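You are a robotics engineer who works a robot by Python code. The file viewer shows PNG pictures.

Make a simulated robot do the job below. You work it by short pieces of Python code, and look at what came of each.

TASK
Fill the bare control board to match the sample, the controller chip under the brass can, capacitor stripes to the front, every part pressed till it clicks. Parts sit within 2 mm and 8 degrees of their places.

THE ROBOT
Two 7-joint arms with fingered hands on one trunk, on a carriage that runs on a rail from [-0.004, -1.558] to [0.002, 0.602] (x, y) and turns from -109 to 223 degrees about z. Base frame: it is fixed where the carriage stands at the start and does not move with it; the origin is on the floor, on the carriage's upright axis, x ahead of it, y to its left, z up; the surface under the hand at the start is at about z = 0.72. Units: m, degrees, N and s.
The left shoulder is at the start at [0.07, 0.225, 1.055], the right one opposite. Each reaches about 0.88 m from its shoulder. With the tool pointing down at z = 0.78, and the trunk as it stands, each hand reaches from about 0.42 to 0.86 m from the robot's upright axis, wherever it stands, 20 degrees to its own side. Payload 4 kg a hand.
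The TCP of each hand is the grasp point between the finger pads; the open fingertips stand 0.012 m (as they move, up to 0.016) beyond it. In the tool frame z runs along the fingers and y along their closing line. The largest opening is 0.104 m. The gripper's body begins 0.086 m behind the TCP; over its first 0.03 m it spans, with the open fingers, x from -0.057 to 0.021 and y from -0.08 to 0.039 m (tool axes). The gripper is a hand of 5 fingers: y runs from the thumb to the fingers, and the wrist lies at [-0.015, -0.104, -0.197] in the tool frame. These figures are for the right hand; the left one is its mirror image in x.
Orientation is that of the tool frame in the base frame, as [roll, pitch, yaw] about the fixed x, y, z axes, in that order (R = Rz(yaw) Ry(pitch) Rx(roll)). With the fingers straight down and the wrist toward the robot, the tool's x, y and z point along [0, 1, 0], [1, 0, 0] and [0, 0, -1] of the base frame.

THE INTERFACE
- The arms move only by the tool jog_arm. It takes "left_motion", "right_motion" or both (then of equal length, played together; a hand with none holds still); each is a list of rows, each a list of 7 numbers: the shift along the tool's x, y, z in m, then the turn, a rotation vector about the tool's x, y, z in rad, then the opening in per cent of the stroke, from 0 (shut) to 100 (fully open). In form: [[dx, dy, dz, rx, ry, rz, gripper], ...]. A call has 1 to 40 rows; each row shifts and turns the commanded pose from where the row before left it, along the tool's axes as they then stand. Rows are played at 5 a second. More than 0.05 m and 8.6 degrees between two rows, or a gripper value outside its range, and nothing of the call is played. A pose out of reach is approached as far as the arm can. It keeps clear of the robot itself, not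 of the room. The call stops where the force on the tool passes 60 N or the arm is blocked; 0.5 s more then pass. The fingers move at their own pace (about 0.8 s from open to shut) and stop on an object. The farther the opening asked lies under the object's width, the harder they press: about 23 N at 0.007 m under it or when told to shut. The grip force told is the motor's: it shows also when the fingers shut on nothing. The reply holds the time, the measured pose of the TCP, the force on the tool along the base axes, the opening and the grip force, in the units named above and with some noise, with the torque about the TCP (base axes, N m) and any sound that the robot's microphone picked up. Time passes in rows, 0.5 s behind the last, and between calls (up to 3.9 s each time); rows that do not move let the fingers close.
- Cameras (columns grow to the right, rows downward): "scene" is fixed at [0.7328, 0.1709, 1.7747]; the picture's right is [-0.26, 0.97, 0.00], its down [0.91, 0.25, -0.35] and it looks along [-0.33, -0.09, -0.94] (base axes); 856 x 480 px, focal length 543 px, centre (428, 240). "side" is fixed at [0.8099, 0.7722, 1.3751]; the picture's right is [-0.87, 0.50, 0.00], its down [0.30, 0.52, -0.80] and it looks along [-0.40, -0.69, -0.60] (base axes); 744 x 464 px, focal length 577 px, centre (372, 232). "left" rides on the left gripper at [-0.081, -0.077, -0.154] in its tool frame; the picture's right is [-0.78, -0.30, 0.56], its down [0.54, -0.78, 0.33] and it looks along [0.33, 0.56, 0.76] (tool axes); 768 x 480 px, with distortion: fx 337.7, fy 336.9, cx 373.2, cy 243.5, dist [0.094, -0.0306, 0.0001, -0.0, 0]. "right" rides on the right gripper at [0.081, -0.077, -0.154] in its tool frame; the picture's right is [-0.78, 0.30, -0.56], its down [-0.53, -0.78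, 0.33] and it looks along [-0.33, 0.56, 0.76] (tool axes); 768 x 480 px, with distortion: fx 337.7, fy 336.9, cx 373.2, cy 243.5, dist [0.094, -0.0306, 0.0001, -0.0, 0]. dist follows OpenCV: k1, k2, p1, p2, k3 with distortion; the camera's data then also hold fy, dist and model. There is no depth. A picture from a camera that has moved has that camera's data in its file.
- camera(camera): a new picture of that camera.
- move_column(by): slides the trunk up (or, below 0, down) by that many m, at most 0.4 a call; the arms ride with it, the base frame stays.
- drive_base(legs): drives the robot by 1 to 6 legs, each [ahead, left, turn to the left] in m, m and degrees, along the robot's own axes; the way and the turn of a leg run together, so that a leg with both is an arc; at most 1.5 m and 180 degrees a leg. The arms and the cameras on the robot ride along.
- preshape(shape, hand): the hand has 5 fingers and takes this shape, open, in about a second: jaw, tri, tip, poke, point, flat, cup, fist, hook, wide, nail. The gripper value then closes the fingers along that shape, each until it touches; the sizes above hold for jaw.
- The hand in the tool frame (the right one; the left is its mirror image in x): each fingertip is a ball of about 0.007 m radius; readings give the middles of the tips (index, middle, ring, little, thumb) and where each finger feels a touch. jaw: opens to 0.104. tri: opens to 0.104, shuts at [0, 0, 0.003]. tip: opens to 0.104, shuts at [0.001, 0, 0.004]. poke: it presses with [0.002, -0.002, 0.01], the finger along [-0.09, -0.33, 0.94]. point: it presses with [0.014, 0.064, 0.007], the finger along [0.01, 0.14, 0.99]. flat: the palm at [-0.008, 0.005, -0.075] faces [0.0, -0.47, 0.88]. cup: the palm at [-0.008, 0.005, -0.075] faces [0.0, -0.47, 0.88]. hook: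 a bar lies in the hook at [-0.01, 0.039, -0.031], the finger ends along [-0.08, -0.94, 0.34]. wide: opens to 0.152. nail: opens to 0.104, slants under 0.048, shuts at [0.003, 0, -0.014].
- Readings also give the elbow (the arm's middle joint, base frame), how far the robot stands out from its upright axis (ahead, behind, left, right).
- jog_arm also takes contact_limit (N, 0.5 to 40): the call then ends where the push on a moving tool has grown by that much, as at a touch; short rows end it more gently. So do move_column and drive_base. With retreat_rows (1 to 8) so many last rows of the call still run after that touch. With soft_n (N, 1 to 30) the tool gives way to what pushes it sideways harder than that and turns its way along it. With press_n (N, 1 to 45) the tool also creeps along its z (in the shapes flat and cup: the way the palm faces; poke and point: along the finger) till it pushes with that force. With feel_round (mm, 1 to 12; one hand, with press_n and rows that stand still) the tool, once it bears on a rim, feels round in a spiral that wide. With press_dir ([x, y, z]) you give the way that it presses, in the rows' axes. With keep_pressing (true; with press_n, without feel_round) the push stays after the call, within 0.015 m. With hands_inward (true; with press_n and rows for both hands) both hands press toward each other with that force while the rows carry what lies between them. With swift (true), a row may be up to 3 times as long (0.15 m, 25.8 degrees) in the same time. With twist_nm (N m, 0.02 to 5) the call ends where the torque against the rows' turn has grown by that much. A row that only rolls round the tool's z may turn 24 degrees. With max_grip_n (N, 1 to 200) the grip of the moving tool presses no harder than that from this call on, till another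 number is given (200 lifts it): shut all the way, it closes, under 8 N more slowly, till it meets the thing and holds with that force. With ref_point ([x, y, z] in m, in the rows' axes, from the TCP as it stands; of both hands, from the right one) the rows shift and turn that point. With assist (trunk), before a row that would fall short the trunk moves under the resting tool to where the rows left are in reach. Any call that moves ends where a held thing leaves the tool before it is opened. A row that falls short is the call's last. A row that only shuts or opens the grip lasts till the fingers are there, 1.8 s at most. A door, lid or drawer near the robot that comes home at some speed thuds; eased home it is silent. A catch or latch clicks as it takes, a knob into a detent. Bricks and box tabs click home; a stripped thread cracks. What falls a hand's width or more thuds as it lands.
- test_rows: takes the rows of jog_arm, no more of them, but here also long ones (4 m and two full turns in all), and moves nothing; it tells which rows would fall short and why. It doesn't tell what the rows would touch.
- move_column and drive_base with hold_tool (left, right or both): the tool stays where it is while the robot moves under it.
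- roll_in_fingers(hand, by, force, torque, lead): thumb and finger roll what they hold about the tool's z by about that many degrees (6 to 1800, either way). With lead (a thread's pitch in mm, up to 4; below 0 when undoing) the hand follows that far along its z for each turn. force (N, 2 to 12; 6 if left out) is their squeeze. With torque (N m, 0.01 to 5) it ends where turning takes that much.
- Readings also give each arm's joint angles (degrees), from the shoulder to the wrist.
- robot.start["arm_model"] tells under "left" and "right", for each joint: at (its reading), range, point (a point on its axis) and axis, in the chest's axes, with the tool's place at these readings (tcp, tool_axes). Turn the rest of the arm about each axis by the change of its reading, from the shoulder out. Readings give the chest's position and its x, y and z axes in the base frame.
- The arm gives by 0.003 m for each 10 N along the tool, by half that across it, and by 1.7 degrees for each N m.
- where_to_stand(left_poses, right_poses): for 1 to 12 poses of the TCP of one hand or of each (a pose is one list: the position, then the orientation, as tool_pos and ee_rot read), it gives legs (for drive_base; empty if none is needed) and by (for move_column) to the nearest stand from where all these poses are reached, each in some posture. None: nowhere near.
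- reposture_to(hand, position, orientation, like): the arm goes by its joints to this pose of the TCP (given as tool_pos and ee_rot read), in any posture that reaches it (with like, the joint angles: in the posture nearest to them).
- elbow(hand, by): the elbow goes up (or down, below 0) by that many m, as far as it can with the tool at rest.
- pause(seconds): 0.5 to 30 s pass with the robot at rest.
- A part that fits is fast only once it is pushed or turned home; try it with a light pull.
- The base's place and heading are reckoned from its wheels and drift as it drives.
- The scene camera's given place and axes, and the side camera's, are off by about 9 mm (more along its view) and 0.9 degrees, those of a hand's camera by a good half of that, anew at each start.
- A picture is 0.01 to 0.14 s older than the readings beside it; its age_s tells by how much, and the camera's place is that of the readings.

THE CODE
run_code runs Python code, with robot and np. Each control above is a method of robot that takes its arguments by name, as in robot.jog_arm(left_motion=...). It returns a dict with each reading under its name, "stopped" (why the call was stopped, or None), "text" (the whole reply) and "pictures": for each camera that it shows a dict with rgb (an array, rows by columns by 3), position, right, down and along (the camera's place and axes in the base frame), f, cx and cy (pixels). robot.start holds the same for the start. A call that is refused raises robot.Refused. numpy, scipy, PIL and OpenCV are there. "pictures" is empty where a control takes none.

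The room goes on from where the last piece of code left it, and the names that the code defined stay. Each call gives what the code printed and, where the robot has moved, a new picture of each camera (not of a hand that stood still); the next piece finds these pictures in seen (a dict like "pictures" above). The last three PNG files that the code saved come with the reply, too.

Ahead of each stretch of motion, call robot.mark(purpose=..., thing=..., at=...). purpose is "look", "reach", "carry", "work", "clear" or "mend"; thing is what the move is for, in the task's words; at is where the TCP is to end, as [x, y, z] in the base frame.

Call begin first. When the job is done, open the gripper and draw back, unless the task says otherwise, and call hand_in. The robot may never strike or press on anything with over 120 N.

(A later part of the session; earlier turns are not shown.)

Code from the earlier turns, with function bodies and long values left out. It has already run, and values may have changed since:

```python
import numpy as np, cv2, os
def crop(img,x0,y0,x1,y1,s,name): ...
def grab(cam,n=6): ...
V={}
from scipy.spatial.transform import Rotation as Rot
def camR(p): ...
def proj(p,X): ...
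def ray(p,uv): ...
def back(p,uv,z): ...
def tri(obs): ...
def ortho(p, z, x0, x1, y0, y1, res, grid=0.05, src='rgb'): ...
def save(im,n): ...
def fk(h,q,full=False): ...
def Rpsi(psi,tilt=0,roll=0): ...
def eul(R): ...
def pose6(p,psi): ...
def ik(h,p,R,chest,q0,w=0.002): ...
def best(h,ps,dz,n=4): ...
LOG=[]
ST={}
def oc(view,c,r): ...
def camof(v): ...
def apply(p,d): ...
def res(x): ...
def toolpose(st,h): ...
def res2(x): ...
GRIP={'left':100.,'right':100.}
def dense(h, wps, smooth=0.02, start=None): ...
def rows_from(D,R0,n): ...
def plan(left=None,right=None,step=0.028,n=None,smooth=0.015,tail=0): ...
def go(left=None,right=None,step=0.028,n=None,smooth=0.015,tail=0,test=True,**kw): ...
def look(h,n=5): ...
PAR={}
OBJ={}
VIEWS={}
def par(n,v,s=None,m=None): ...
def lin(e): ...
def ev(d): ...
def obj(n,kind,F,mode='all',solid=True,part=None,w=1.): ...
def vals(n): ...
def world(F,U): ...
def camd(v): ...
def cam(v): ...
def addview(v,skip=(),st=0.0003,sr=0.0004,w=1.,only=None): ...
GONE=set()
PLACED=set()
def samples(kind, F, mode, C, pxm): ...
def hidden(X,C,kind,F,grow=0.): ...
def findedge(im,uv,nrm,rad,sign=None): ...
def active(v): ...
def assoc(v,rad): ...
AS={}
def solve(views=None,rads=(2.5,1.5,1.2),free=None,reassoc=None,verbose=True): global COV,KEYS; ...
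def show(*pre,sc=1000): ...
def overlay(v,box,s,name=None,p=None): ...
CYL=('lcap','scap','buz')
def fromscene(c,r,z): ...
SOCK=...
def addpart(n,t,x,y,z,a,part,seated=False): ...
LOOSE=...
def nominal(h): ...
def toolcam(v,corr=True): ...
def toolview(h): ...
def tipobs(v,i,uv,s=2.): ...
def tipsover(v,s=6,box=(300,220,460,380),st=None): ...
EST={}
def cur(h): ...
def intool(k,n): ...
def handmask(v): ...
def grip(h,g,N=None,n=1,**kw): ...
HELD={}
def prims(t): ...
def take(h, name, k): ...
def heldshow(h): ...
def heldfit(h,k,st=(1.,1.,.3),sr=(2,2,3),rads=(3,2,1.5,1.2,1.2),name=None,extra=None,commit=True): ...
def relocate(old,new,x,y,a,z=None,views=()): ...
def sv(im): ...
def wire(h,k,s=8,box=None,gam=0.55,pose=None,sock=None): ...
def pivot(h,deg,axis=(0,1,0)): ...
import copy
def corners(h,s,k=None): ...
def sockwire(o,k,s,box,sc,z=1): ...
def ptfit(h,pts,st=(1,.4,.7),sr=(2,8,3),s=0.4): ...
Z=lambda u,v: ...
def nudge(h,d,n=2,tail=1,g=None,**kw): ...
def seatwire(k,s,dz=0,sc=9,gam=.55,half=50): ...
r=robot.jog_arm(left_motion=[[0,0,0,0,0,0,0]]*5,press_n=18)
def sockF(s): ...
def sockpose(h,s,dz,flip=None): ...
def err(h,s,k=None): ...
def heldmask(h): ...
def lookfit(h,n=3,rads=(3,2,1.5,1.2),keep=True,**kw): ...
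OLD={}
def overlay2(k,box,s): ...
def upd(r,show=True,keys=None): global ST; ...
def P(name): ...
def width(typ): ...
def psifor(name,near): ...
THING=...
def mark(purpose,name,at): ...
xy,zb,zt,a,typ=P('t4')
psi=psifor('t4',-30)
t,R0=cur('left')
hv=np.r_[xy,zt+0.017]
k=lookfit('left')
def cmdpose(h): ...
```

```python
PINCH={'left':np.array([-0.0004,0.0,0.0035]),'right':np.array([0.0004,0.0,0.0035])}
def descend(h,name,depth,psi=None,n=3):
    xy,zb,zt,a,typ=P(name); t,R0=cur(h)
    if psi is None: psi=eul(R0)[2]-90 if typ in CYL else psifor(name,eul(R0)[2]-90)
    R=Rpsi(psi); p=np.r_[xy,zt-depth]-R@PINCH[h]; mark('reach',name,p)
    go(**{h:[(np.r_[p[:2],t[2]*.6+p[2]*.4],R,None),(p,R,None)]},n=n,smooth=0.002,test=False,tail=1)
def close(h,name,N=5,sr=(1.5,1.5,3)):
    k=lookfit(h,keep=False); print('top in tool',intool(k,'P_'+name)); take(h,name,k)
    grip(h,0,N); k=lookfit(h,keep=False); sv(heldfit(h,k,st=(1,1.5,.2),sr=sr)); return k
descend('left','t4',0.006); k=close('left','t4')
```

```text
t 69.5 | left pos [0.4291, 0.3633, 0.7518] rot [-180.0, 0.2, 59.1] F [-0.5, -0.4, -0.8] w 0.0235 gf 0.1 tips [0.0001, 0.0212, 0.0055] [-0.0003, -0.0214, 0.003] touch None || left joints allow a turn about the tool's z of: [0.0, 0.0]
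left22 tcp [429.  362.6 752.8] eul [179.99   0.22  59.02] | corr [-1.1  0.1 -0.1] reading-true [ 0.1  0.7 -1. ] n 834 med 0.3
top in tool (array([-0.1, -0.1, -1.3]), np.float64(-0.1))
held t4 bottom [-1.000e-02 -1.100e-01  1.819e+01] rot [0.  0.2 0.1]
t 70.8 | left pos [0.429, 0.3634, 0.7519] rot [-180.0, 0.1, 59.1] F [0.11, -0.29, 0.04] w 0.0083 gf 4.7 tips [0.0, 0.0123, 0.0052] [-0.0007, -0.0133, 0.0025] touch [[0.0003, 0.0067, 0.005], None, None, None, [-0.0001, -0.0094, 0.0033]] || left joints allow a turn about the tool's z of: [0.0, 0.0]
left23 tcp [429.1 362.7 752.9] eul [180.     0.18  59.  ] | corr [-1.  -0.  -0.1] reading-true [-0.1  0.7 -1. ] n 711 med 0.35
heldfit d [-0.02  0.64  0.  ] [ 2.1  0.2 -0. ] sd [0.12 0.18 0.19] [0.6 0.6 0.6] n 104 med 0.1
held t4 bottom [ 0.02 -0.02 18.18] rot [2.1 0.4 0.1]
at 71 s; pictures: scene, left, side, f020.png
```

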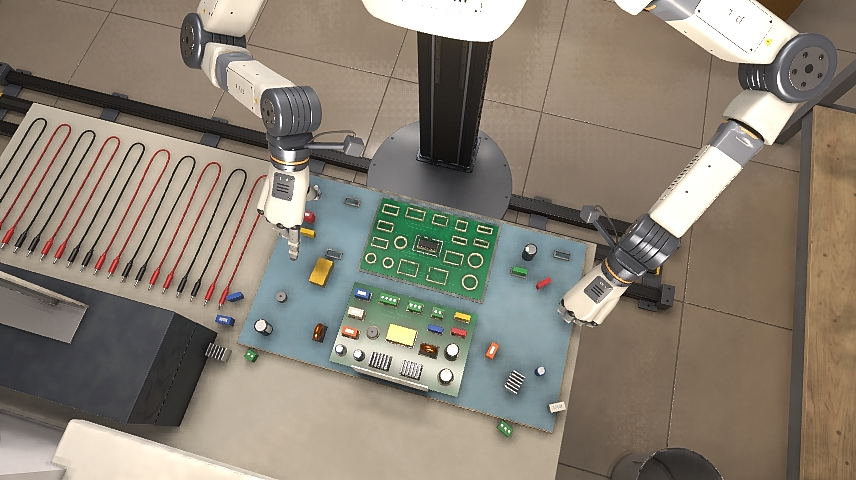

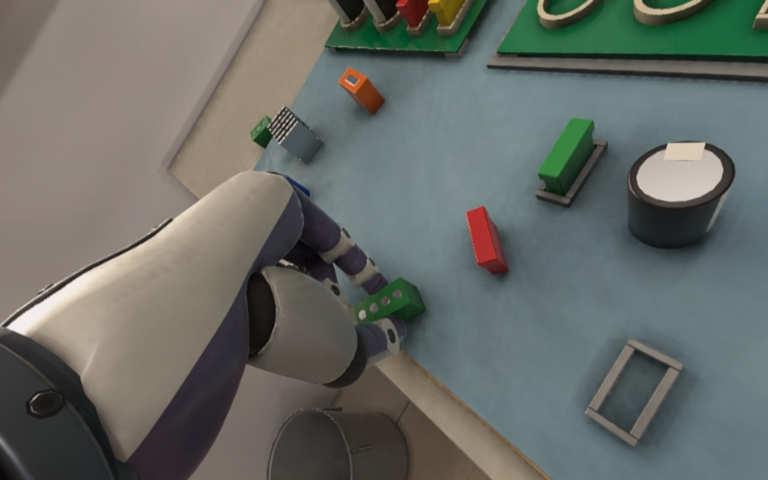

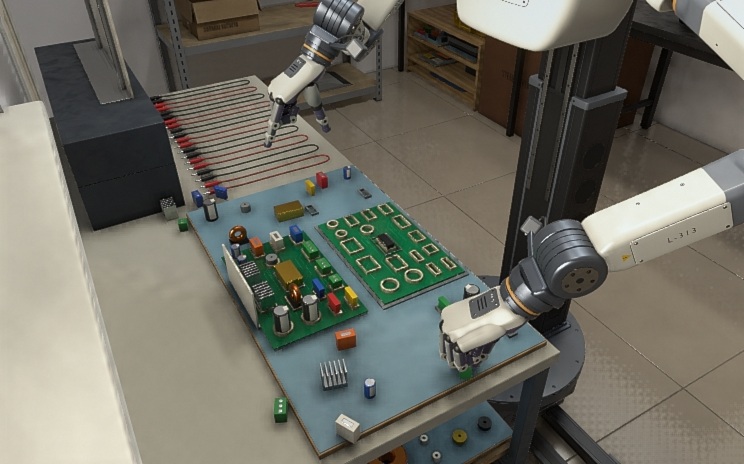

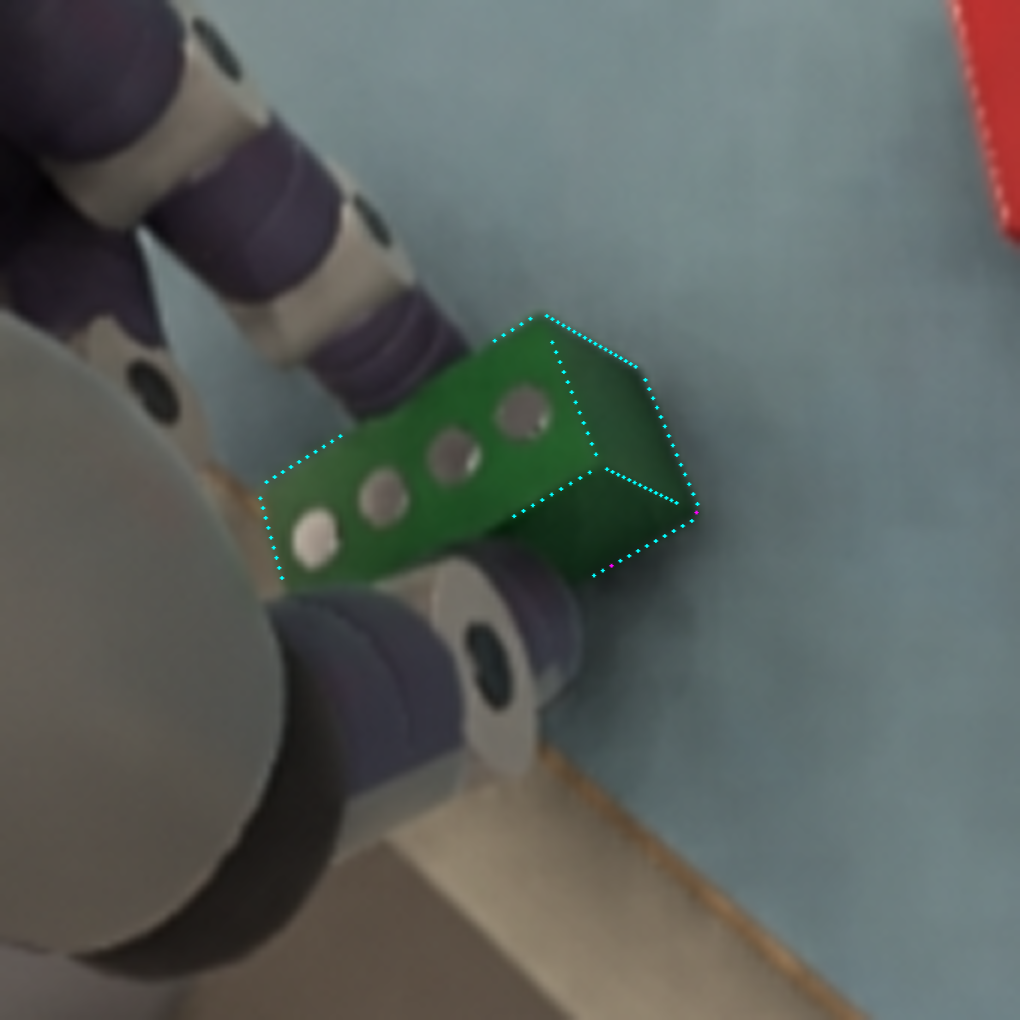

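```python
t,R0=cur('left'); p,R=sockpose('left','t4',0.011); mark('carry','t4',p)
go(left=[(t+[0,0,0.004],R0,0),(t+[0.0,-0.012,0.009],R0,0)],n=3,smooth=0.002,tail=2,test=False)
k=lookfit('left',keep=False); sv(heldfit('left',k,st=(.3,.3,.7),sr=(2,3,2)))
```

```text
t 72.0 | left pos [0.4301, 0.3497, 0.7594] rot [179.9, 0.1, 59.0] F [0.33, -0.19, 0.07] w 0.0082 gf 4.7 tips [0.0, 0.0123, 0.0052] [-0.0007, -0.0133, 0.0025] touch [[-0.0004, 0.0068, 0.0056], None, None, None, [-0.0004, -0.0092, 0.0027]] || left joints allow a turn about the tool's z of: [0.0, -160.0]
left24 tcp [429.1 350.8 760.8] eul [1.7997e+02 1.0000e-01 5.9010e+01] | corr [-0.6  0.2  1.2] reading-true [ 1.  -1.1 -1.4] n 911 med 0.25
heldfit d [ 0.03 -0.03  0.17] [ 0.9  0.2 -0.2] sd [0.16 0.2  0.4 ] [0.7 0.6 0.5] n 106 med 0.1
held t4 bottom [ 0.09 -0.28 18.35] rot [ 3.   0.6 -0.1]
at 72 s; pictures: scene, left, side, f021.png
```

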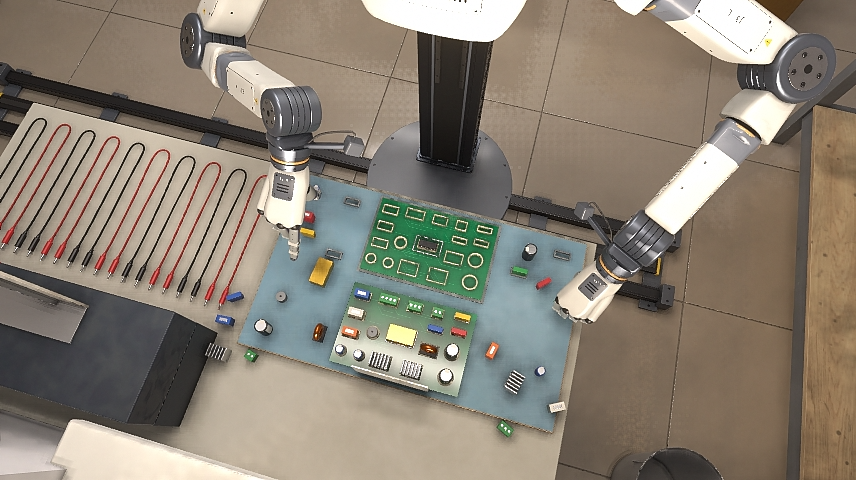

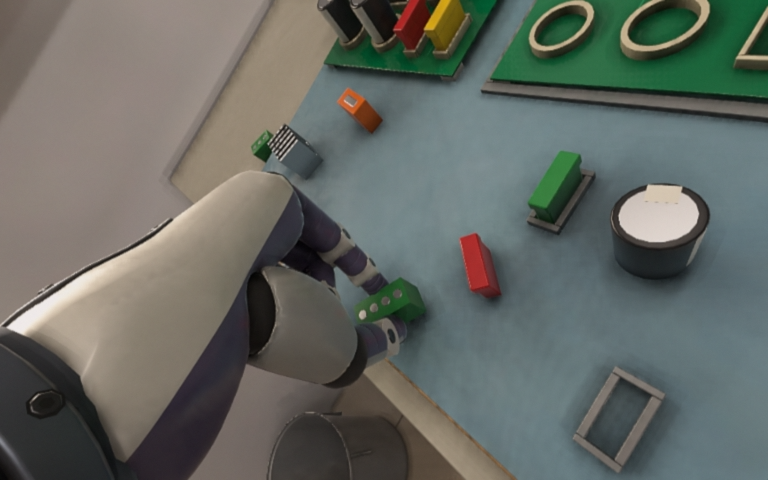

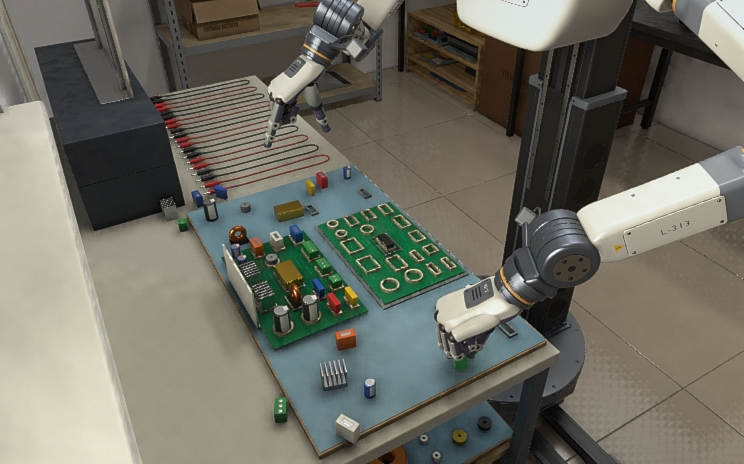

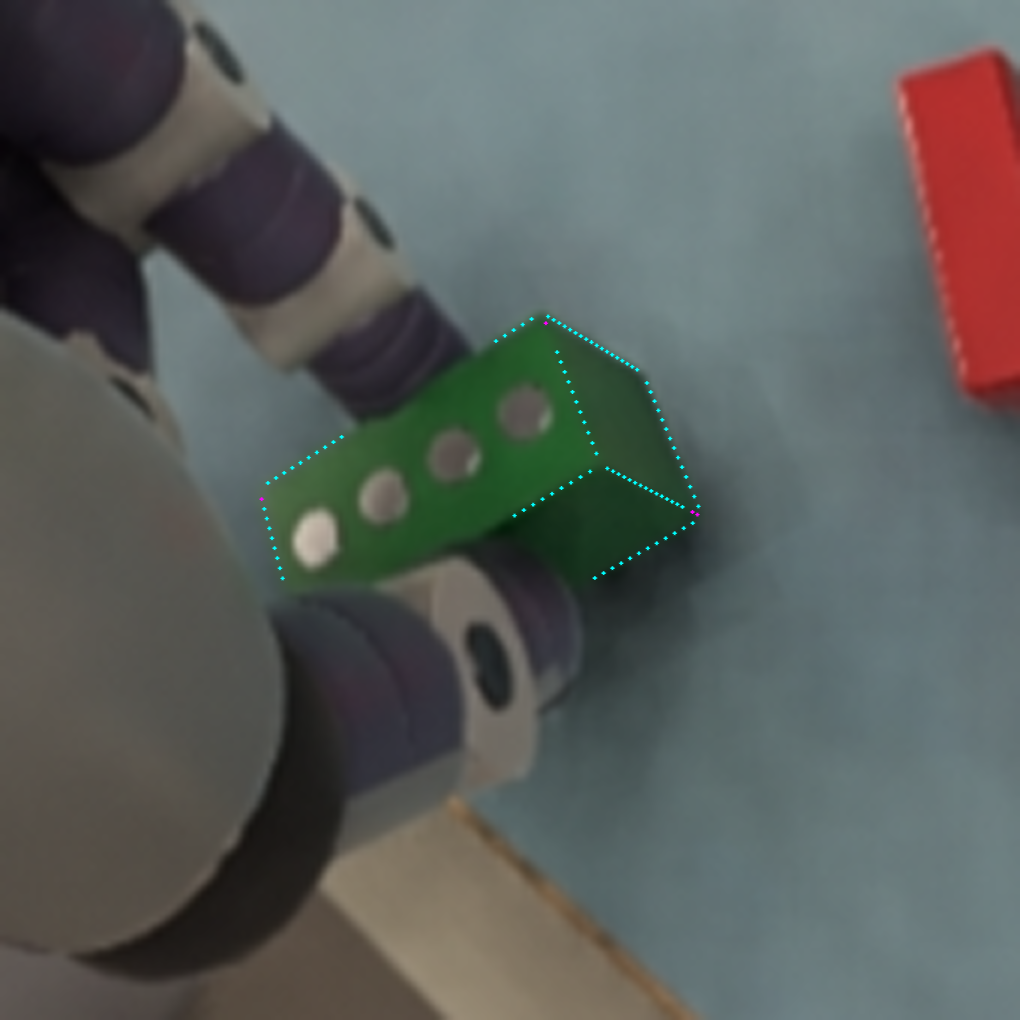

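```python
FIXED={}
def boxdist(X,F,kind):
    c,s=np.cos(F[3]),np.sin(F[3]); d=X-np.array([F[0],F[1],F[2]+F[6]/2]); a=np.c_[c*d[:,0]+s*d[:,1],-s*d[:,0]+c*d[:,1],d[:,2]]
    q=np.abs(a)-F[4:7]/2 if kind=='box' else np.c_[np.hypot(a[:,0],a[:,1])-F[4]/2,np.abs(a[:,2])-F[6]/2]
    return np.linalg.norm(np.maximum(q,0),axis=1)+np.minimum(q.max(1),0)
def handballs(h,g):
    g=g*1000/2; B=[(0,g+6.5,4,6.8),(2,g+13,-3,7),(4,g+19,-10,8.5),(6,g*.8+25,-21,8),(8,g*.6+31,-33,9.5),(9,g*.3+26,-55,10),(0,-g-8,3,8),(0,-g*.9-12,-7,8),(0,-g*.8-17,-17,10.5),(-1,-g*.5-22,-32,10),(-3,-34,-50,16),(-5,-40,-75,20),
       (-10,26,-36,9.5),(-9,5,-28,8.5),(-27,22,-38,9.5),(-26,2,-34,8.5),(-42,16,-48,9),(-38,0,-45,8),(-10,25,-60,10),(-28,22,-62,10),(-45,15,-68,10),(-5,5,-90,24),(-35,0,-92,24),(-15,-35,-120,36),(-15,-70,-160,38),(-15,-104,-197,55),(81,-77,-163,24)]
    B=np.array(B,float)/1000
    if h=='left': B[:,0]*=-1
    return B
def obstacles(skip=()):
    O={}
    for n,o in OBJ.items():
        b=n.split('.')[0]
        if b in skip: continue
        if (n.startswith('P_') and o['part'] not in GONE) or n.startswith('S_') or (n.startswith('B_') and b[2:] in PLACED) or n=='sign': O[n]=(vals(n),o['kind'])
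    O.update(FIXED); return O
def clearance(h,poses,skip=(),part=True,top=3):
    O=obstacles(skip); X=[];Rr=[];tag=[]
    for j,(p,R,g) in enumerate(poses):
        B=handballs(h,width(HELD[h]['typ'])-0.005 if (h in HELD and g<0.005) else g)
        if part and h in HELD:
            H=HELD[h]; G=prims(H['typ'])[0][1]; U=np.array([[a,b,0] for a in(-1,0,1) for b in(-1,0,1)],float)*(0.72 if H['typ'] in CYL else 1); B=np.vstack([B,np.c_[world(G,U)@H['R'].T+H['p'],np.zeros(9)]])
        X.append(p+B[:,:3]@R.T); Rr.append(B[:,3]); tag+=[(j,i) for i in range(len(B))]
    X=np.vstack(X);Rr=np.concatenate(Rr); res=[]
    for n,(F,kind) in O.items():
        d=boxdist(X,F,kind)-Rr; i=d.argmin(); res.append((round(d[i]*1000,1),n,tag[i]))
    res.sort(); print('clearance',h,[(float(a),b,c) for a,b,c in res[:top]]); return res[0][0]
def pathposes(h,wps,smooth=0.015,start=None):
    D,R0,L=dense(h,wps,smooth,start); return [(d[:3],Rot.from_rotvec(d[3:6]).as_matrix()@R0,d[6]*0.00104) for d in D[list(range(0,400,8))+[399]]]
def carrywps(h,s,dz,zc,via=()):
    t,R0=cur(h); p,R=sockpose(h,s,dz); d=np.r_[p[:2]-t[:2],0]; d/=np.linalg.norm(d)
    half=Rot.from_rotvec(Rot.from_matrix(R@R0.T).as_rotvec()*0.93).as_matrix()@R0
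    return [(np.r_[t[:2],max(t[2]+0.005,zc-0.008)],R0,0)]+list(via)+[(np.r_[p[:2]-d[:2]*0.012,zc],half,0),(np.r_[p[:2],min(zc,p[2]+0.02)],R,0),(p,R,0)]
def carry(h,s,zc,dz=0.0105,via=(),run=True,minc=2.,smooth=0.012):
    w=carrywps(h,s,dz,zc,via); c=clearance(h,pathposes(h,w,smooth))
    if not run or c<minc: print('NOT RUN'); return
    mark('carry',HELD[h]['name'],w[-1][0]); go(**{h:w},smooth=smooth,tail=2)
    k=lookfit(h); o=heldfit(h,k,st=(.3,.3,.3),sr=(2,3,2)); err(h,s); sv(o); return k
k=carry('left','t4',0.797)
```

```text
clearance left [(12.6, 'P_red.top', (9, 28)), (13.7, 'P_greenf.top', (13, 29)), (20.9, 'P_red', (8, 28))]
t 75.6 | left pos [0.3207, 0.023, 0.7686] rot [176.9, 0.5, 89.9] F [0.08, 0.21, -0.79] w 0.0075 gf 5.2 tips [0.0002, 0.0123, 0.0055] [-0.0013, -0.0145, 0.0028] touch [[-0.0014, 0.0068, 0.0047], None, None, None, [-0.001, -0.0083, 0.003]] || left joints allow a turn about the tool's z of: [310.0, -40.0]
left25 tcp [320.9  23.  769.6] eul [176.86   0.69  89.82] | corr [-0.5  1.4  0.4] reading-true [-0.2  0.  -1. ] n 1589 med 0.18
heldfit d [-0.65 -0.48  0.44] [-0.9 -2.2  0.9] sd [0.13 0.18 0.26] [0.7 0.5 0.7] n 109 med 0.25
held t4 bottom [-1.13 -0.53 18.79] rot [ 2.1 -1.6  0.9]
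>> t4: bottom - socket (mm) [ 0.77 -1.45  8.59] rot [-2.3 -1.  -1. ]
at 76 s; pictures: scene, left, side, f022.png
```

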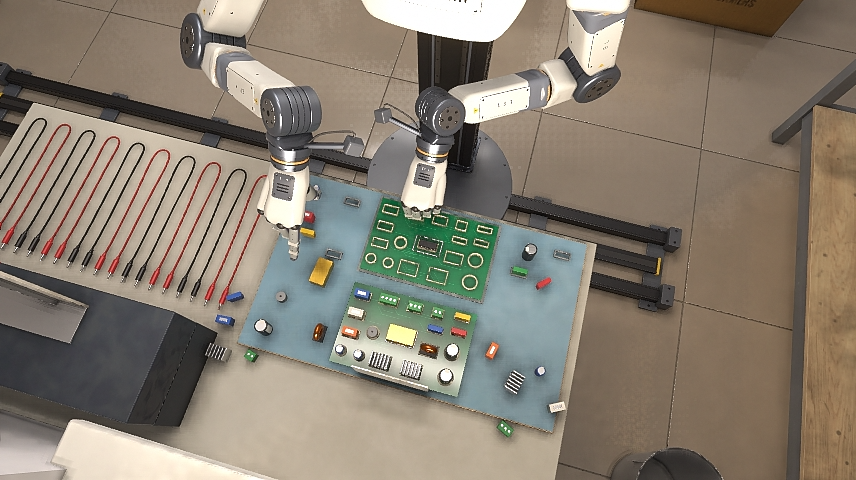

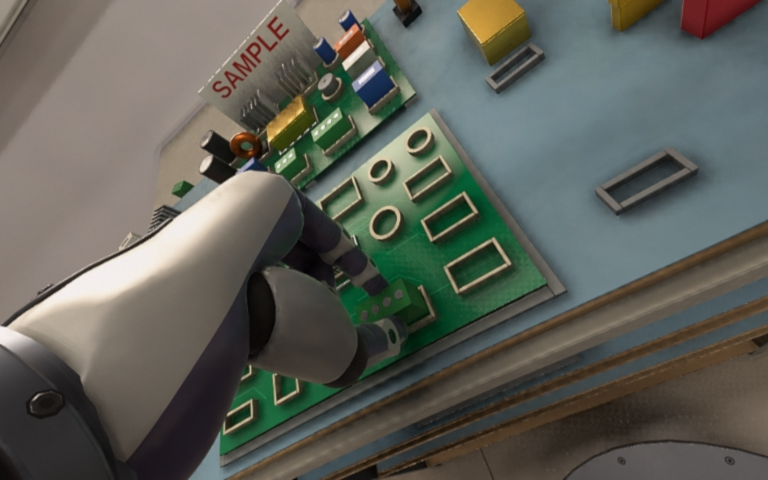

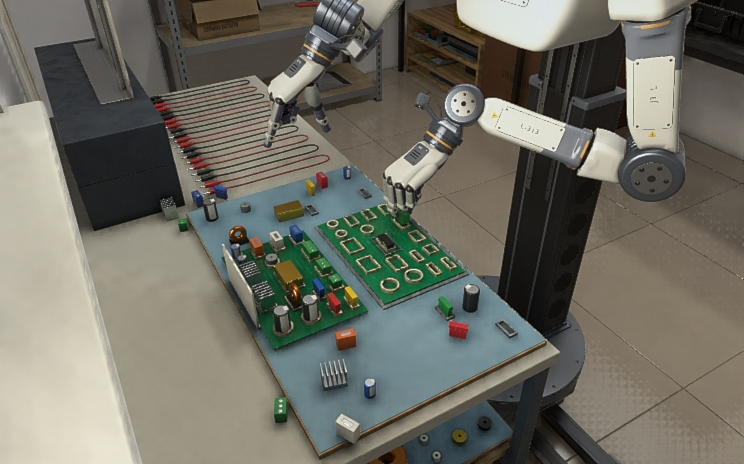

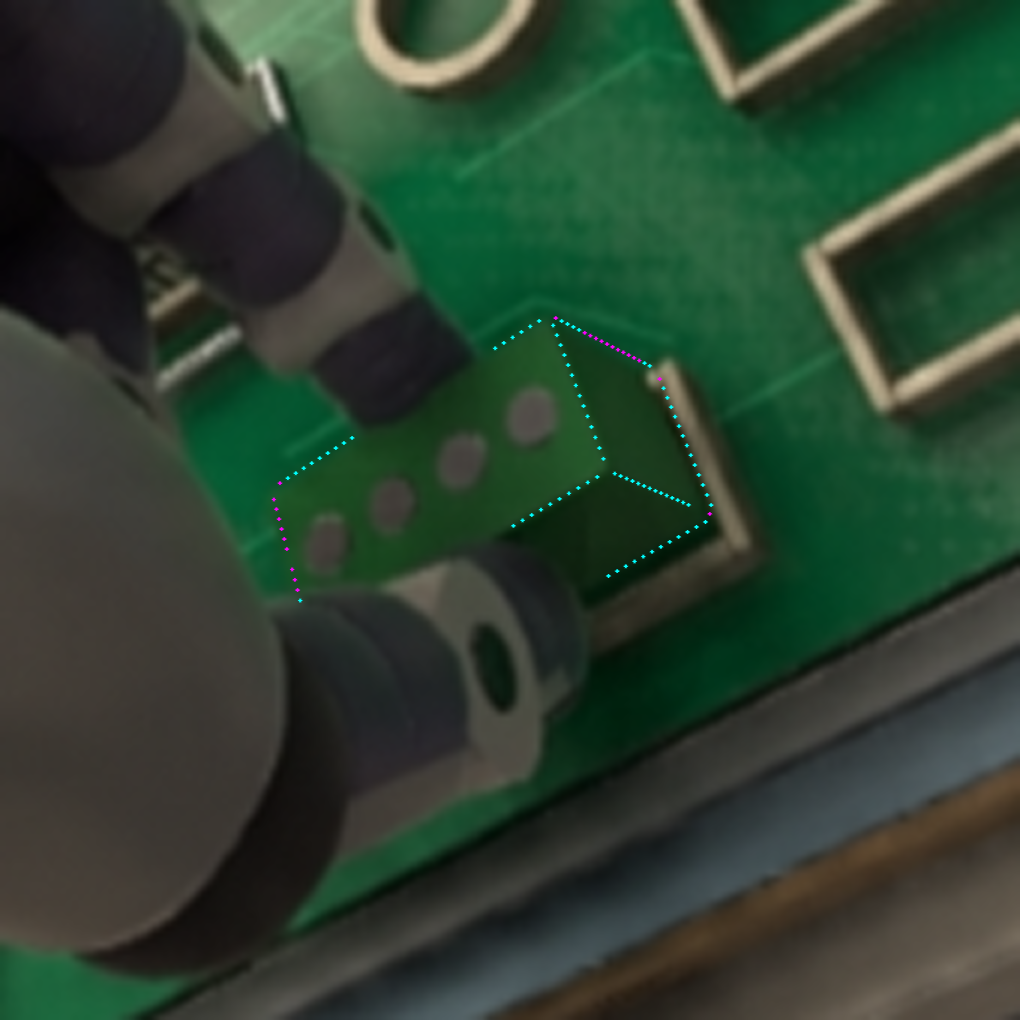

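```python
heldfit('left',k,st=(.7,.7,.2),sr=(2,3,2),rads=(1.5,1.2,1.2)); err('left','t4')
def view2(h,k,s,sc=8):
    bx=(338,258,452,358) if h=='left' else (300,246,414,346)
    return sockwire(wire(h,k,sc,bx),k,s,np.array(bx),sc)
def align(h,s,dz,bias=(0,0),n=2,gain=1.,refit=True,via=None,rot=True):
    t,R0=cur(h); p,R=sockpose(h,s,dz)
    if not rot: R=R0; p=sockF(s)[:3]+[0,0,dz]-R@HELD[h]['p']
    p=p+np.r_[bias,0]/1000; p[:2]=t[:2]+gain*(p[:2]-t[:2])
    w=[(p,R,0)] if via is None else [(np.r_[p[:2],t[2]-via],R,0),(p,R,0)]
    go(**{h:w},n=n,tail=2,test=False,smooth=0.0003); k=lookfit(h,keep=False)
    if refit: heldfit(h,k,st=(.3,.3,.15),sr=(1.5,3,1.5),rads=(2,1.5,1.2))
    e=err(h,s); sv(view2(h,k,s)); return k
k=align('left','t4',0.0072)
```

```text
heldfit d [-0.09 -0.18  0.01] [ 0.1 -0.3 -0.5] sd [0.11 0.18 0.2 ] [0.7 0.5 0.7] n 106 med 0.11
held t4 bottom [-1.3  -0.71 18.79] rot [ 2.2 -1.9  0.4]
>> t4: bottom - socket (mm) [ 0.59 -1.62  8.58] rot [-2.6 -1.  -0.5]
t 76.5 | left pos [0.3216, 0.0239, 0.7697] rot [177.6, -2.0, 90.4] F [0.14, 0.04, -0.4] w 0.0075 gf 5.1 tips [0.0002, 0.0123, 0.0055] [-0.0013, -0.0145, 0.0028] touch [[-0.0012, 0.0069, 0.0045], None, None, None, [-0.001, -0.0095, 0.0034]] || left joints allow a turn about the tool's z of: [300.0, -40.0]
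left26 tcp [320.7  24.2 769.4] eul [177.58  -2.    90.31] | corr [0.9 0.5 0.2] reading-true [ 0.9 -0.3  0.3] n 1562 med 0.18
heldfit d [ 0.37  0.   -0.03] [ 0.3  2.2 -0.7] sd [0.11 0.17 0.14] [0.8 0.6 0.7] n 110 med 0.14
held t4 bottom [-0.35 -0.78 18.79] rot [ 2.5  0.3 -0.4]
>> t4: bottom - socket (mm) [0.04 1.49 8.36] rot [2.3 0.1 0.8]
at 77 s; pictures: scene, side, f023.png
```

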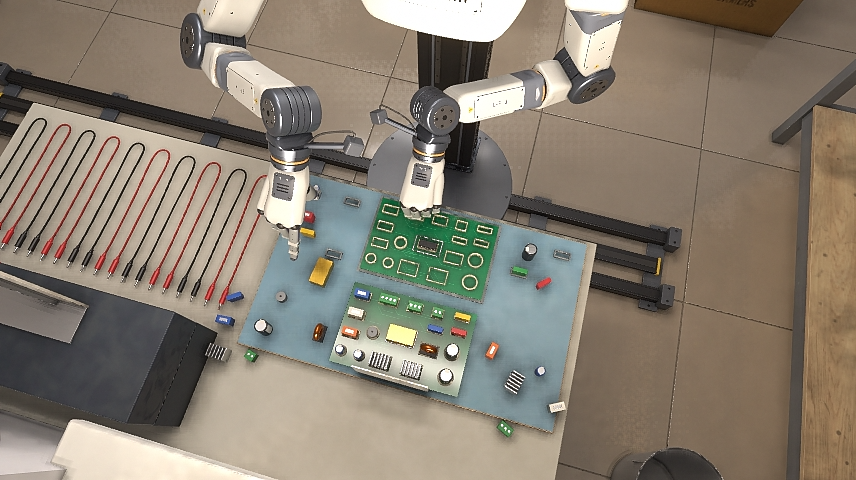

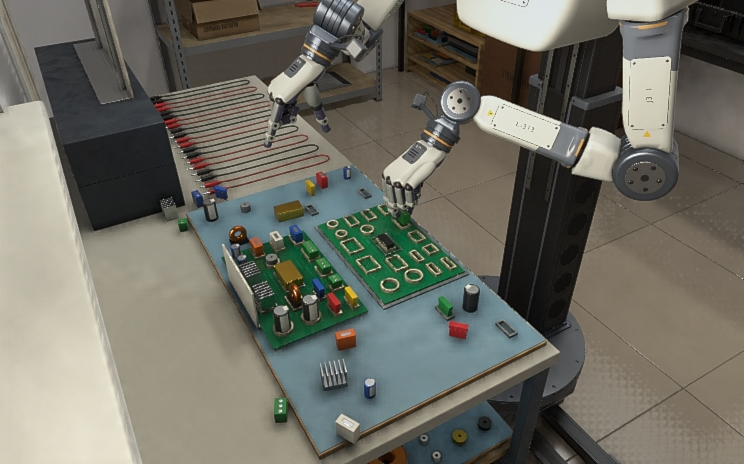

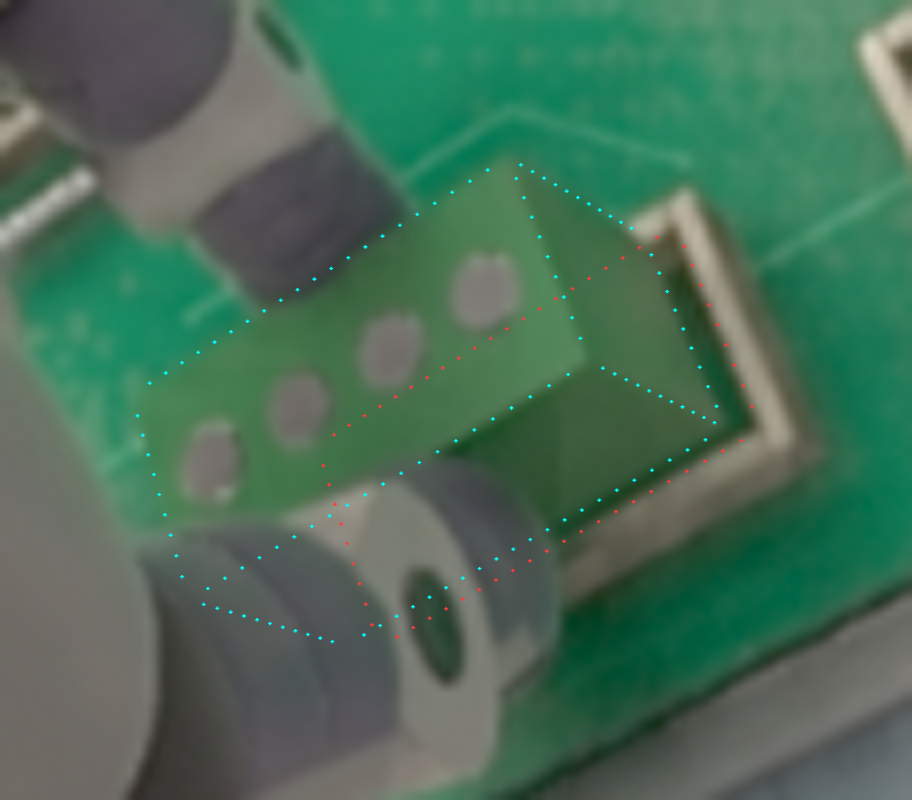

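```python
UP=lambda U,uv:U[:,2]>0.4
def refit(h,k,st=(.5,.5,.2),sr=(.7,.7,1.),rads=(2,1.5,1.2),**kw):
    ex=UP if HELD[h]['typ']!='fuse' else None
    return heldfit(h,k,st=st,sr=sr,rads=rads,extra=ex,**kw)
def align(h,s,dz,bias=(0,0),n=2,gain=1.,fit=True,via=None,rot=True):
    t,R0=cur(h); p,R=sockpose(h,s,dz)
    if not rot: R=R0; p=sockF(s)[:3]+[0,0,dz]-R@HELD[h]['p']
    p=p+np.r_[bias,0]/1000; p[:2]=t[:2]+gain*(p[:2]-t[:2])
    w=[(p,R,0)] if via is None else [(np.r_[p[:2],t[2]-via],R,0),(p,R,0)]
    go(**{h:w},n=n,tail=2,test=False,smooth=0.0003); k=lookfit(h,keep=False)
    if fit: refit(h,k,st=(.3,.3,.15))
    e=err(h,s); sv(view2(h,k,s)); return k
k=align('left','t4',0.007)
```

```text
t 77.5 | left pos [0.3203, 0.0216, 0.7672] rot [177.8, 0.3, 89.7] F [0.39, -0.73, 0.07] w 0.0092 gf 4.9 tips [-0.0003, 0.0112, 0.0035] [-0.0005, -0.0151, 0.0037] touch [[-0.0012, 0.0064, 0.004], None, None, None, [-0.0011, -0.0098, 0.003]] || left joints allow a turn about the tool's z of: [310.0, -40.0]
left27 tcp [320.3  23.1 768.2] eul [177.69   0.28  89.5 ] | corr [ 0.2 -0.9 -0.5] reading-true [ 0.  -1.5 -1. ] n 1548 med 0.17
heldfit d [ 0.2  -0.4   0.02] [-0.3  0.1  1.2] sd [0.14 0.19 0.14] [0.7 0.6 0.7] n 72 med 0.24
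held t4 bottom [-0.11 -1.12 18.82] rot [2.2 0.4 0.8]
>> t4: bottom - socket (mm) [-0.7  -0.17  7.08] rot [ 0.1 -0.1 -1.2]
at 77 s; pictures: scene, side, f024.png
```

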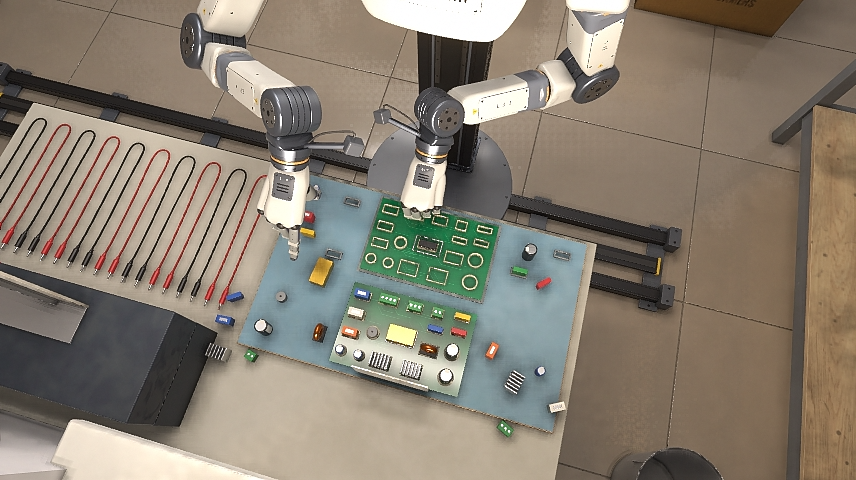

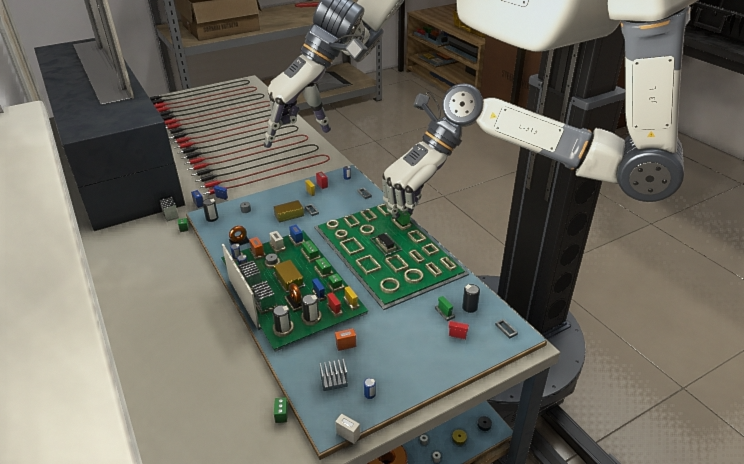

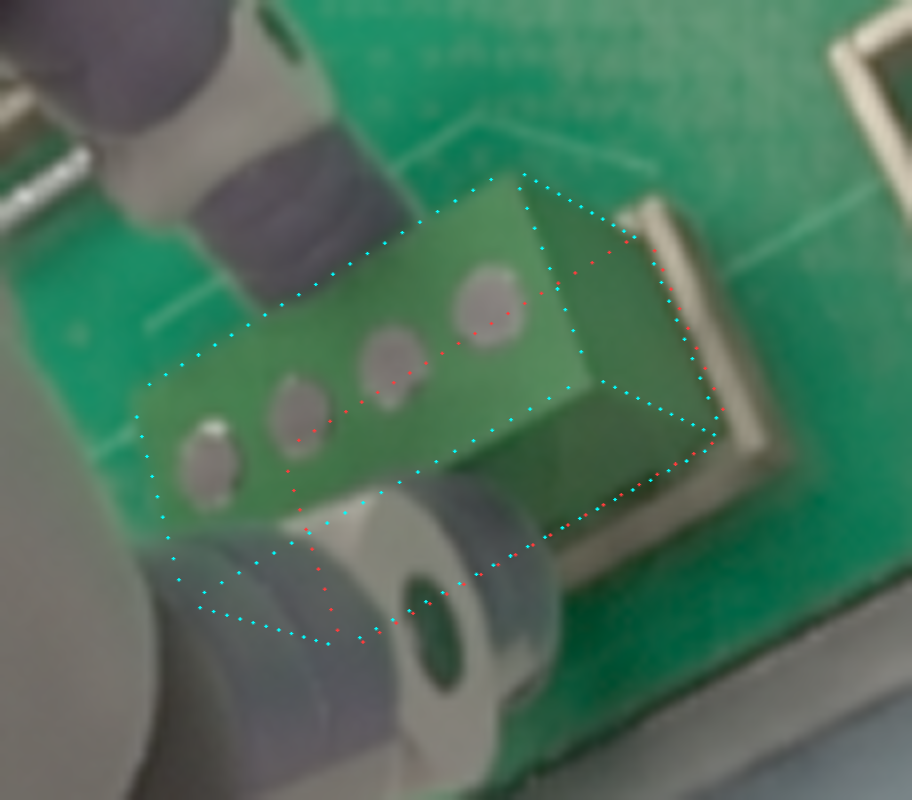

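```python
k=align('left','t4',0.004,n=4,via=0.0003)
```

```text
t 78.7 | left pos [0.3222, 0.0228, 0.7651] rot [177.7, 0.3, 90.4] F [-0.7, -0.05, 1.54] w 0.008 gf 5.0 tips [-0.0013, 0.0107, 0.005] [-0.0005, -0.0151, 0.0037] touch [[-0.0008, 0.0064, 0.0037], None, None, None, [0.0001, -0.0088, 0.0034]] || left joints allow a turn about the tool's z of: [310.0, -40.0]
left28 tcp [321.3  22.5 765.8] eul [177.64   0.25  90.35] | corr [-0.6 -0.8  0.1] reading-true [ 0.9  0.3 -0.7] n 1560 med 0.19
heldfit d [ 0.31  0.06 -0.04] [-0.1 -0.4  0.2] sd [0.16 0.17 0.14] [0.7 0.6 0.7] n 66 med 0.24
held t4 bottom [ 0.09 -1.04 18.78] rot [ 2.1 -0.   1. ]
>> t4: bottom - socket (mm) [ 0.44 -0.54  4.72] rot [-0.3 -0.2 -0.6]
at 79 s; pictures: scene, side, f025.png
```

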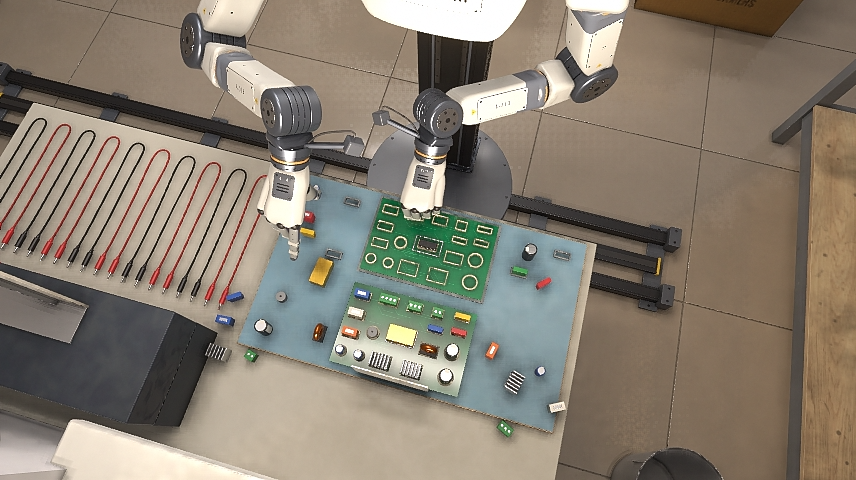

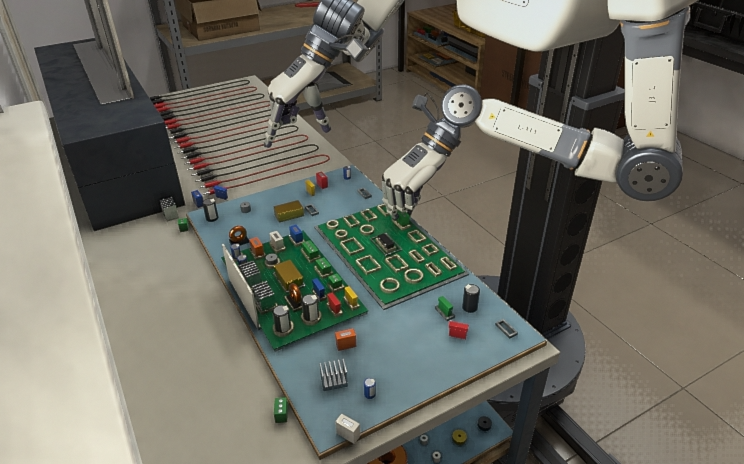

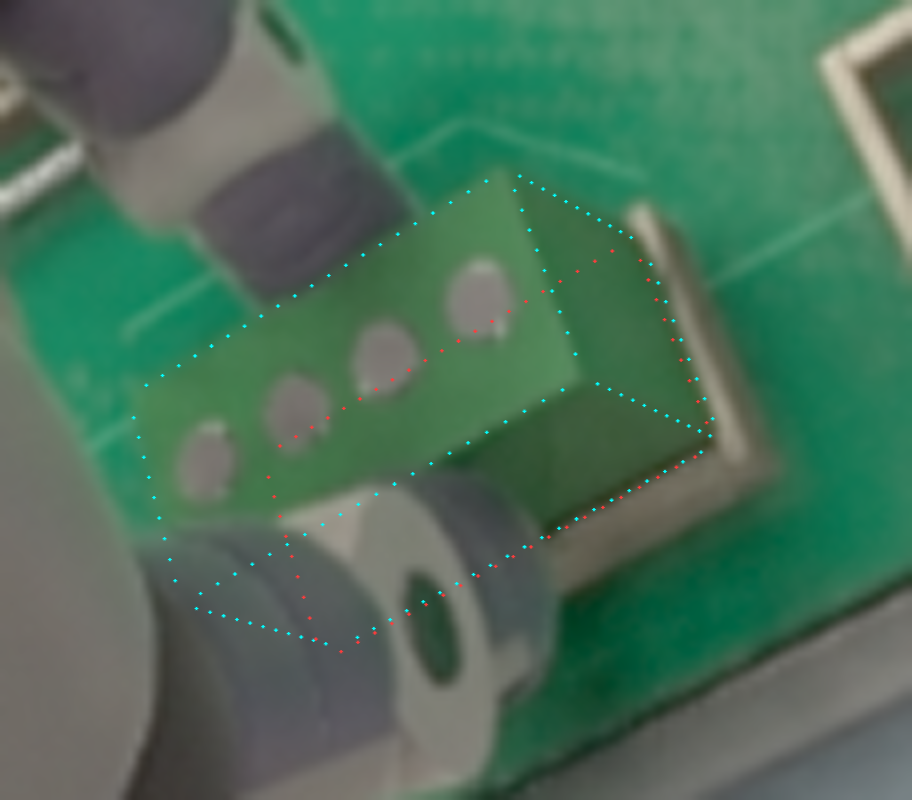

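```python
def screws(k,init,r=6):
    im=V[k]['f32']; out=[]
    for u,v in init:
        for it in range(3):
            yy,xx=np.mgrid[int(v)-8:int(v)+9,int(u)-8:int(u)+9]; c=im[yy,xx]; g=(c[...,0]+c[...,2])/2/(c[...,1]+1e-3); m=np.hypot(xx-u,yy-v)
            lo=np.median(g[(m>r)&(m<r+1.5)]); hi=np.median(g[m<2]); w=np.clip((g-lo)/(hi-lo)*1.6-0.3,0,1)*(m<r); u,v=(w*xx).sum()/w.sum(),(w*yy).sum()/w.sum()
        out.append((u,v))
    return np.array(out)
i0=np.array([(316,538),(384,495),(455,455),(524,412)])/6+[310,225]-.5
for kk in ['left23','left24','left25','left26','left27','left28']: print(kk,np.round(screws(kk,i0+(0 if kk<'left25' else 1.2))-screws('left24',i0),2).tolist())
s24=screws('left24',i0); p=toolview('left'); Hs=copy.deepcopy(HELD['left'])
R24=Rot.from_rotvec(np.radians([3,.6,-.1])).as_matrix()@np.diag([1,-1,-1.]); p24=np.array([0.09,-0.28,18.35])/1000
d=ray(p,s24)@R24; o=R24.T@(p['position']-p24); SC=o+d*((PAR['t4.H']+.0005-o[2])/d[:,2])[:,None]; print(np.round(SC*1000,2))
for kk in ['left26','left27','left28']:
    HELD['left'].update(p=p24.copy(),R=R24.copy()); ptfit('left',list(zip(SC,screws(kk,i0+1.2))),st=(1,1,.4),sr=(1,4,3),s=0.15); err('left','t4',kk)
HELD['left']=Hs
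sv(np.hstack([view2('left','left27','t4',8),view2('left','left28','t4',8)]))
```

```text
left23 [[-0.16, -0.09], [-0.05, 0.03], [-0.06, 0.06], [-0.17, 0.06]]
left24 [[0.0, 0.0], [0.0, 0.0], [0.0, 0.0], [0.0, 0.0]]
left25 [[1.77, 1.06], [1.62, 1.2], [1.39, 0.78], [1.09, 0.7]]
left26 [[1.76, 1.24], [1.65, 1.23], [1.34, 0.82], [1.1, 0.79]]
left27 [[1.6, 1.32], [1.66, 2.25], [1.57, 2.67], [1.74, 2.81]]
left28 [[1.33, 1.19], [1.34, 1.6], [0.59, 1.91], [0.56, 1.87]]
[[ 12.18   0.22  20.06]
 [  4.14   0.11  20.06]
 [ -4.     0.22  20.06]
 [-12.05   0.22  20.06]]
res [ 0.   0.  -0.1 -0.1 -0.   0.1  0.  -0. ] [-0.72 -0.9   0.15]
held t4 bottom [-1.09 -1.16 18.5 ] rot [ 2.9 -1.2 -0.4]
>> t4: bottom - socket (mm) [-0.35  0.74  8.61] rot [0.8 0.5 0.8]
res [ 0.   0.2 -0.1 -0.2  0.1 -0.2 -0.   0.2] [-0.51 -1.56  0.17]
held t4 bottom [-0.83 -1.82 18.52] rot [ 2.9 -1.   2.4]
>> t4: bottom - socket (mm) [-1.42 -0.89  7.36] rot [-1.2  0.6 -2.8]
res [ 0.1  0.1 -0.3 -0.1  0.2 -0.1 -0.   0.1] [-0.4  -1.06  0.14]
held t4 bottom [-1.16 -1.33 18.47] rot [ 2.9 -2.6  1.6]
>> t4: bottom - socket (mm) [ 0.15 -1.79  5.01] rot [-2.9  0.6 -1.2]
at 79 s; pictures: f026.png
```

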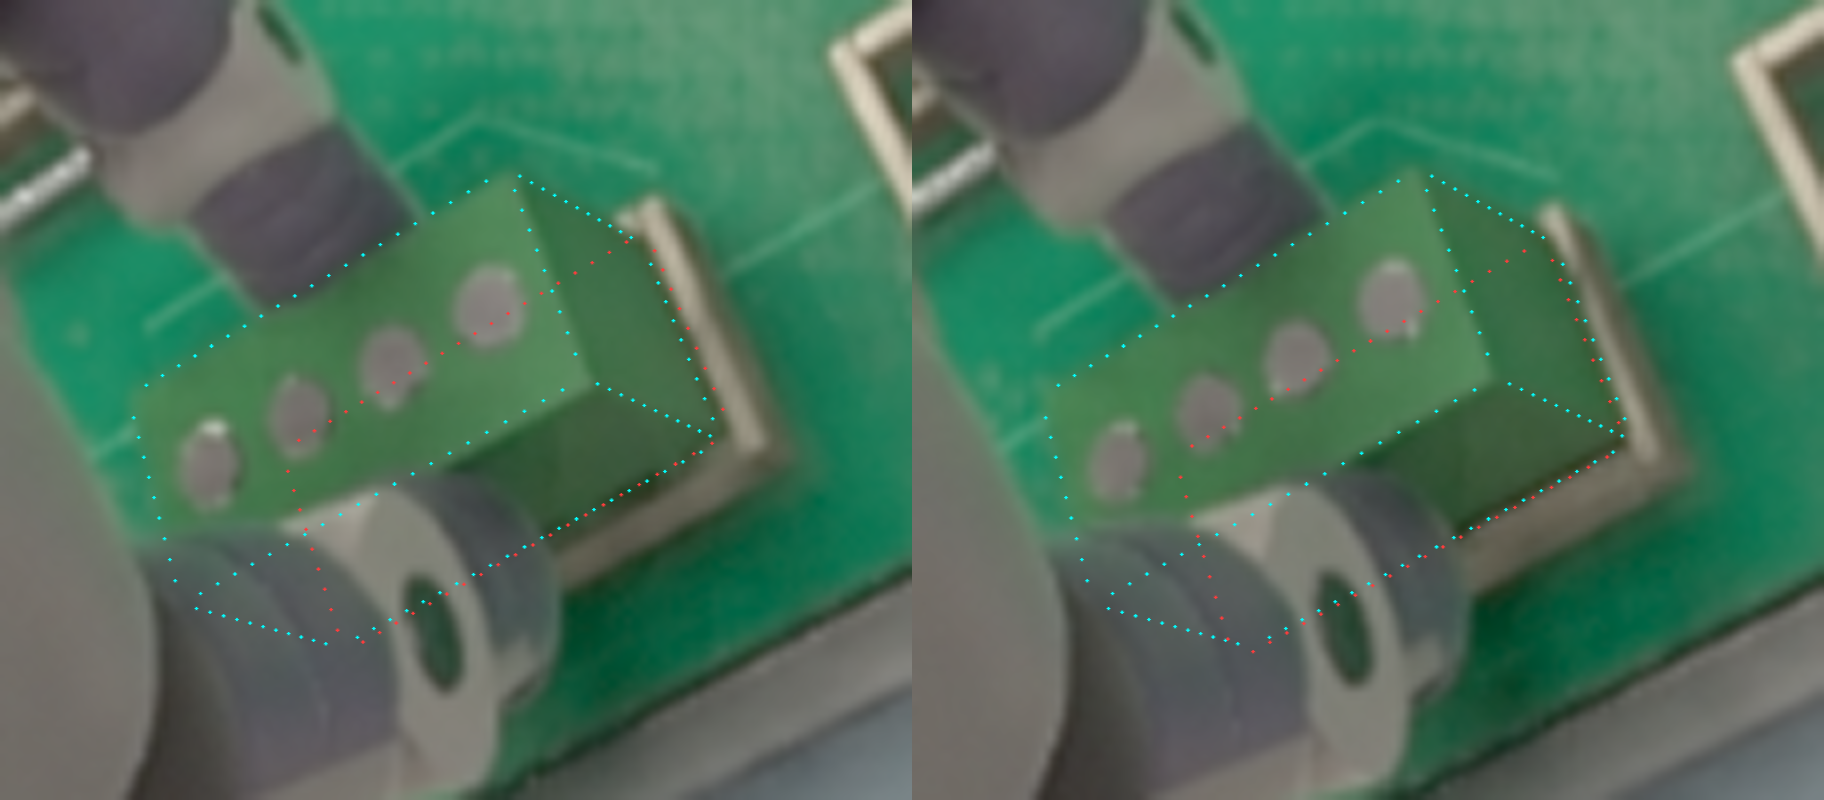

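```python
def t4fit(k):
    HELD['left'].update(p=p24.copy(),R=R24.copy()); ptfit('left',list(zip(SC,screws(k,i0+1.2))),st=(1,1,.5),sr=(1,4,3),s=0.15); err('left','t4',k)
    heldfit('left',k,st=(.2,.2,.2),sr=(1,1.5,1),rads=(1.5,1.2),extra=UP); err('left','t4',k); sv(view2('left',k,'t4'))
r=robot.jog_arm(left_motion=[[0.0007,-0.0001,0,0,0,0,0]]*2+[[0,0,0.0005,0,0,0,0]]*2+[[0]*7]*2); upd(r,keys='left')
k=lookfit('left',keep=False); t4fit(k)
```

```text
t 80.1 | left pos [0.3217, 0.0244, 0.7617] rot [177.7, 0.3, 90.4] F [-0.04, -0.62, -0.08] w 0.0079 gf 5.0 tips [-0.0013, 0.0107, 0.005] [-0.0005, -0.0151, 0.0037] touch [[-0.0009, 0.0075, 0.0048], None, None, None, [0.0004, -0.0088, 0.0025]] || left joints allow a turn about the tool's z of: [310.0, -40.0]
left29 tcp [321.4  24.9 763.6] eul [177.66   0.24  90.34] | corr [-0.4  0.8  0.3] reading-true [ 0.3 -0.5 -1.9] n 1543 med 0.19
res [-0.   0.1 -0.1 -0.1  0.2 -0.  -0.1  0. ] [-0.81 -1.15  0.28]
held t4 bottom [-1.66 -1.42 18.61] rot [ 2.9 -3.   1.2]
>> t4: bottom - socket (mm) [0.12 0.11 2.75] rot [-3.2  0.6 -0.8]
heldfit d [ 0.03 -0.04 -0.01] [-0.5 -0.   0.1] sd [0.16 0.15 0.19] [0.8 0.9 0.6] n 71 med 0.16
held t4 bottom [-1.62 -1.31 18.61] rot [ 2.4 -3.   1.3]
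>> t4: bottom - socket (mm) [0.22 0.15 2.75] rot [-3.2  0.  -0.9]
at 80 s; pictures: scene, side, f027.png
```

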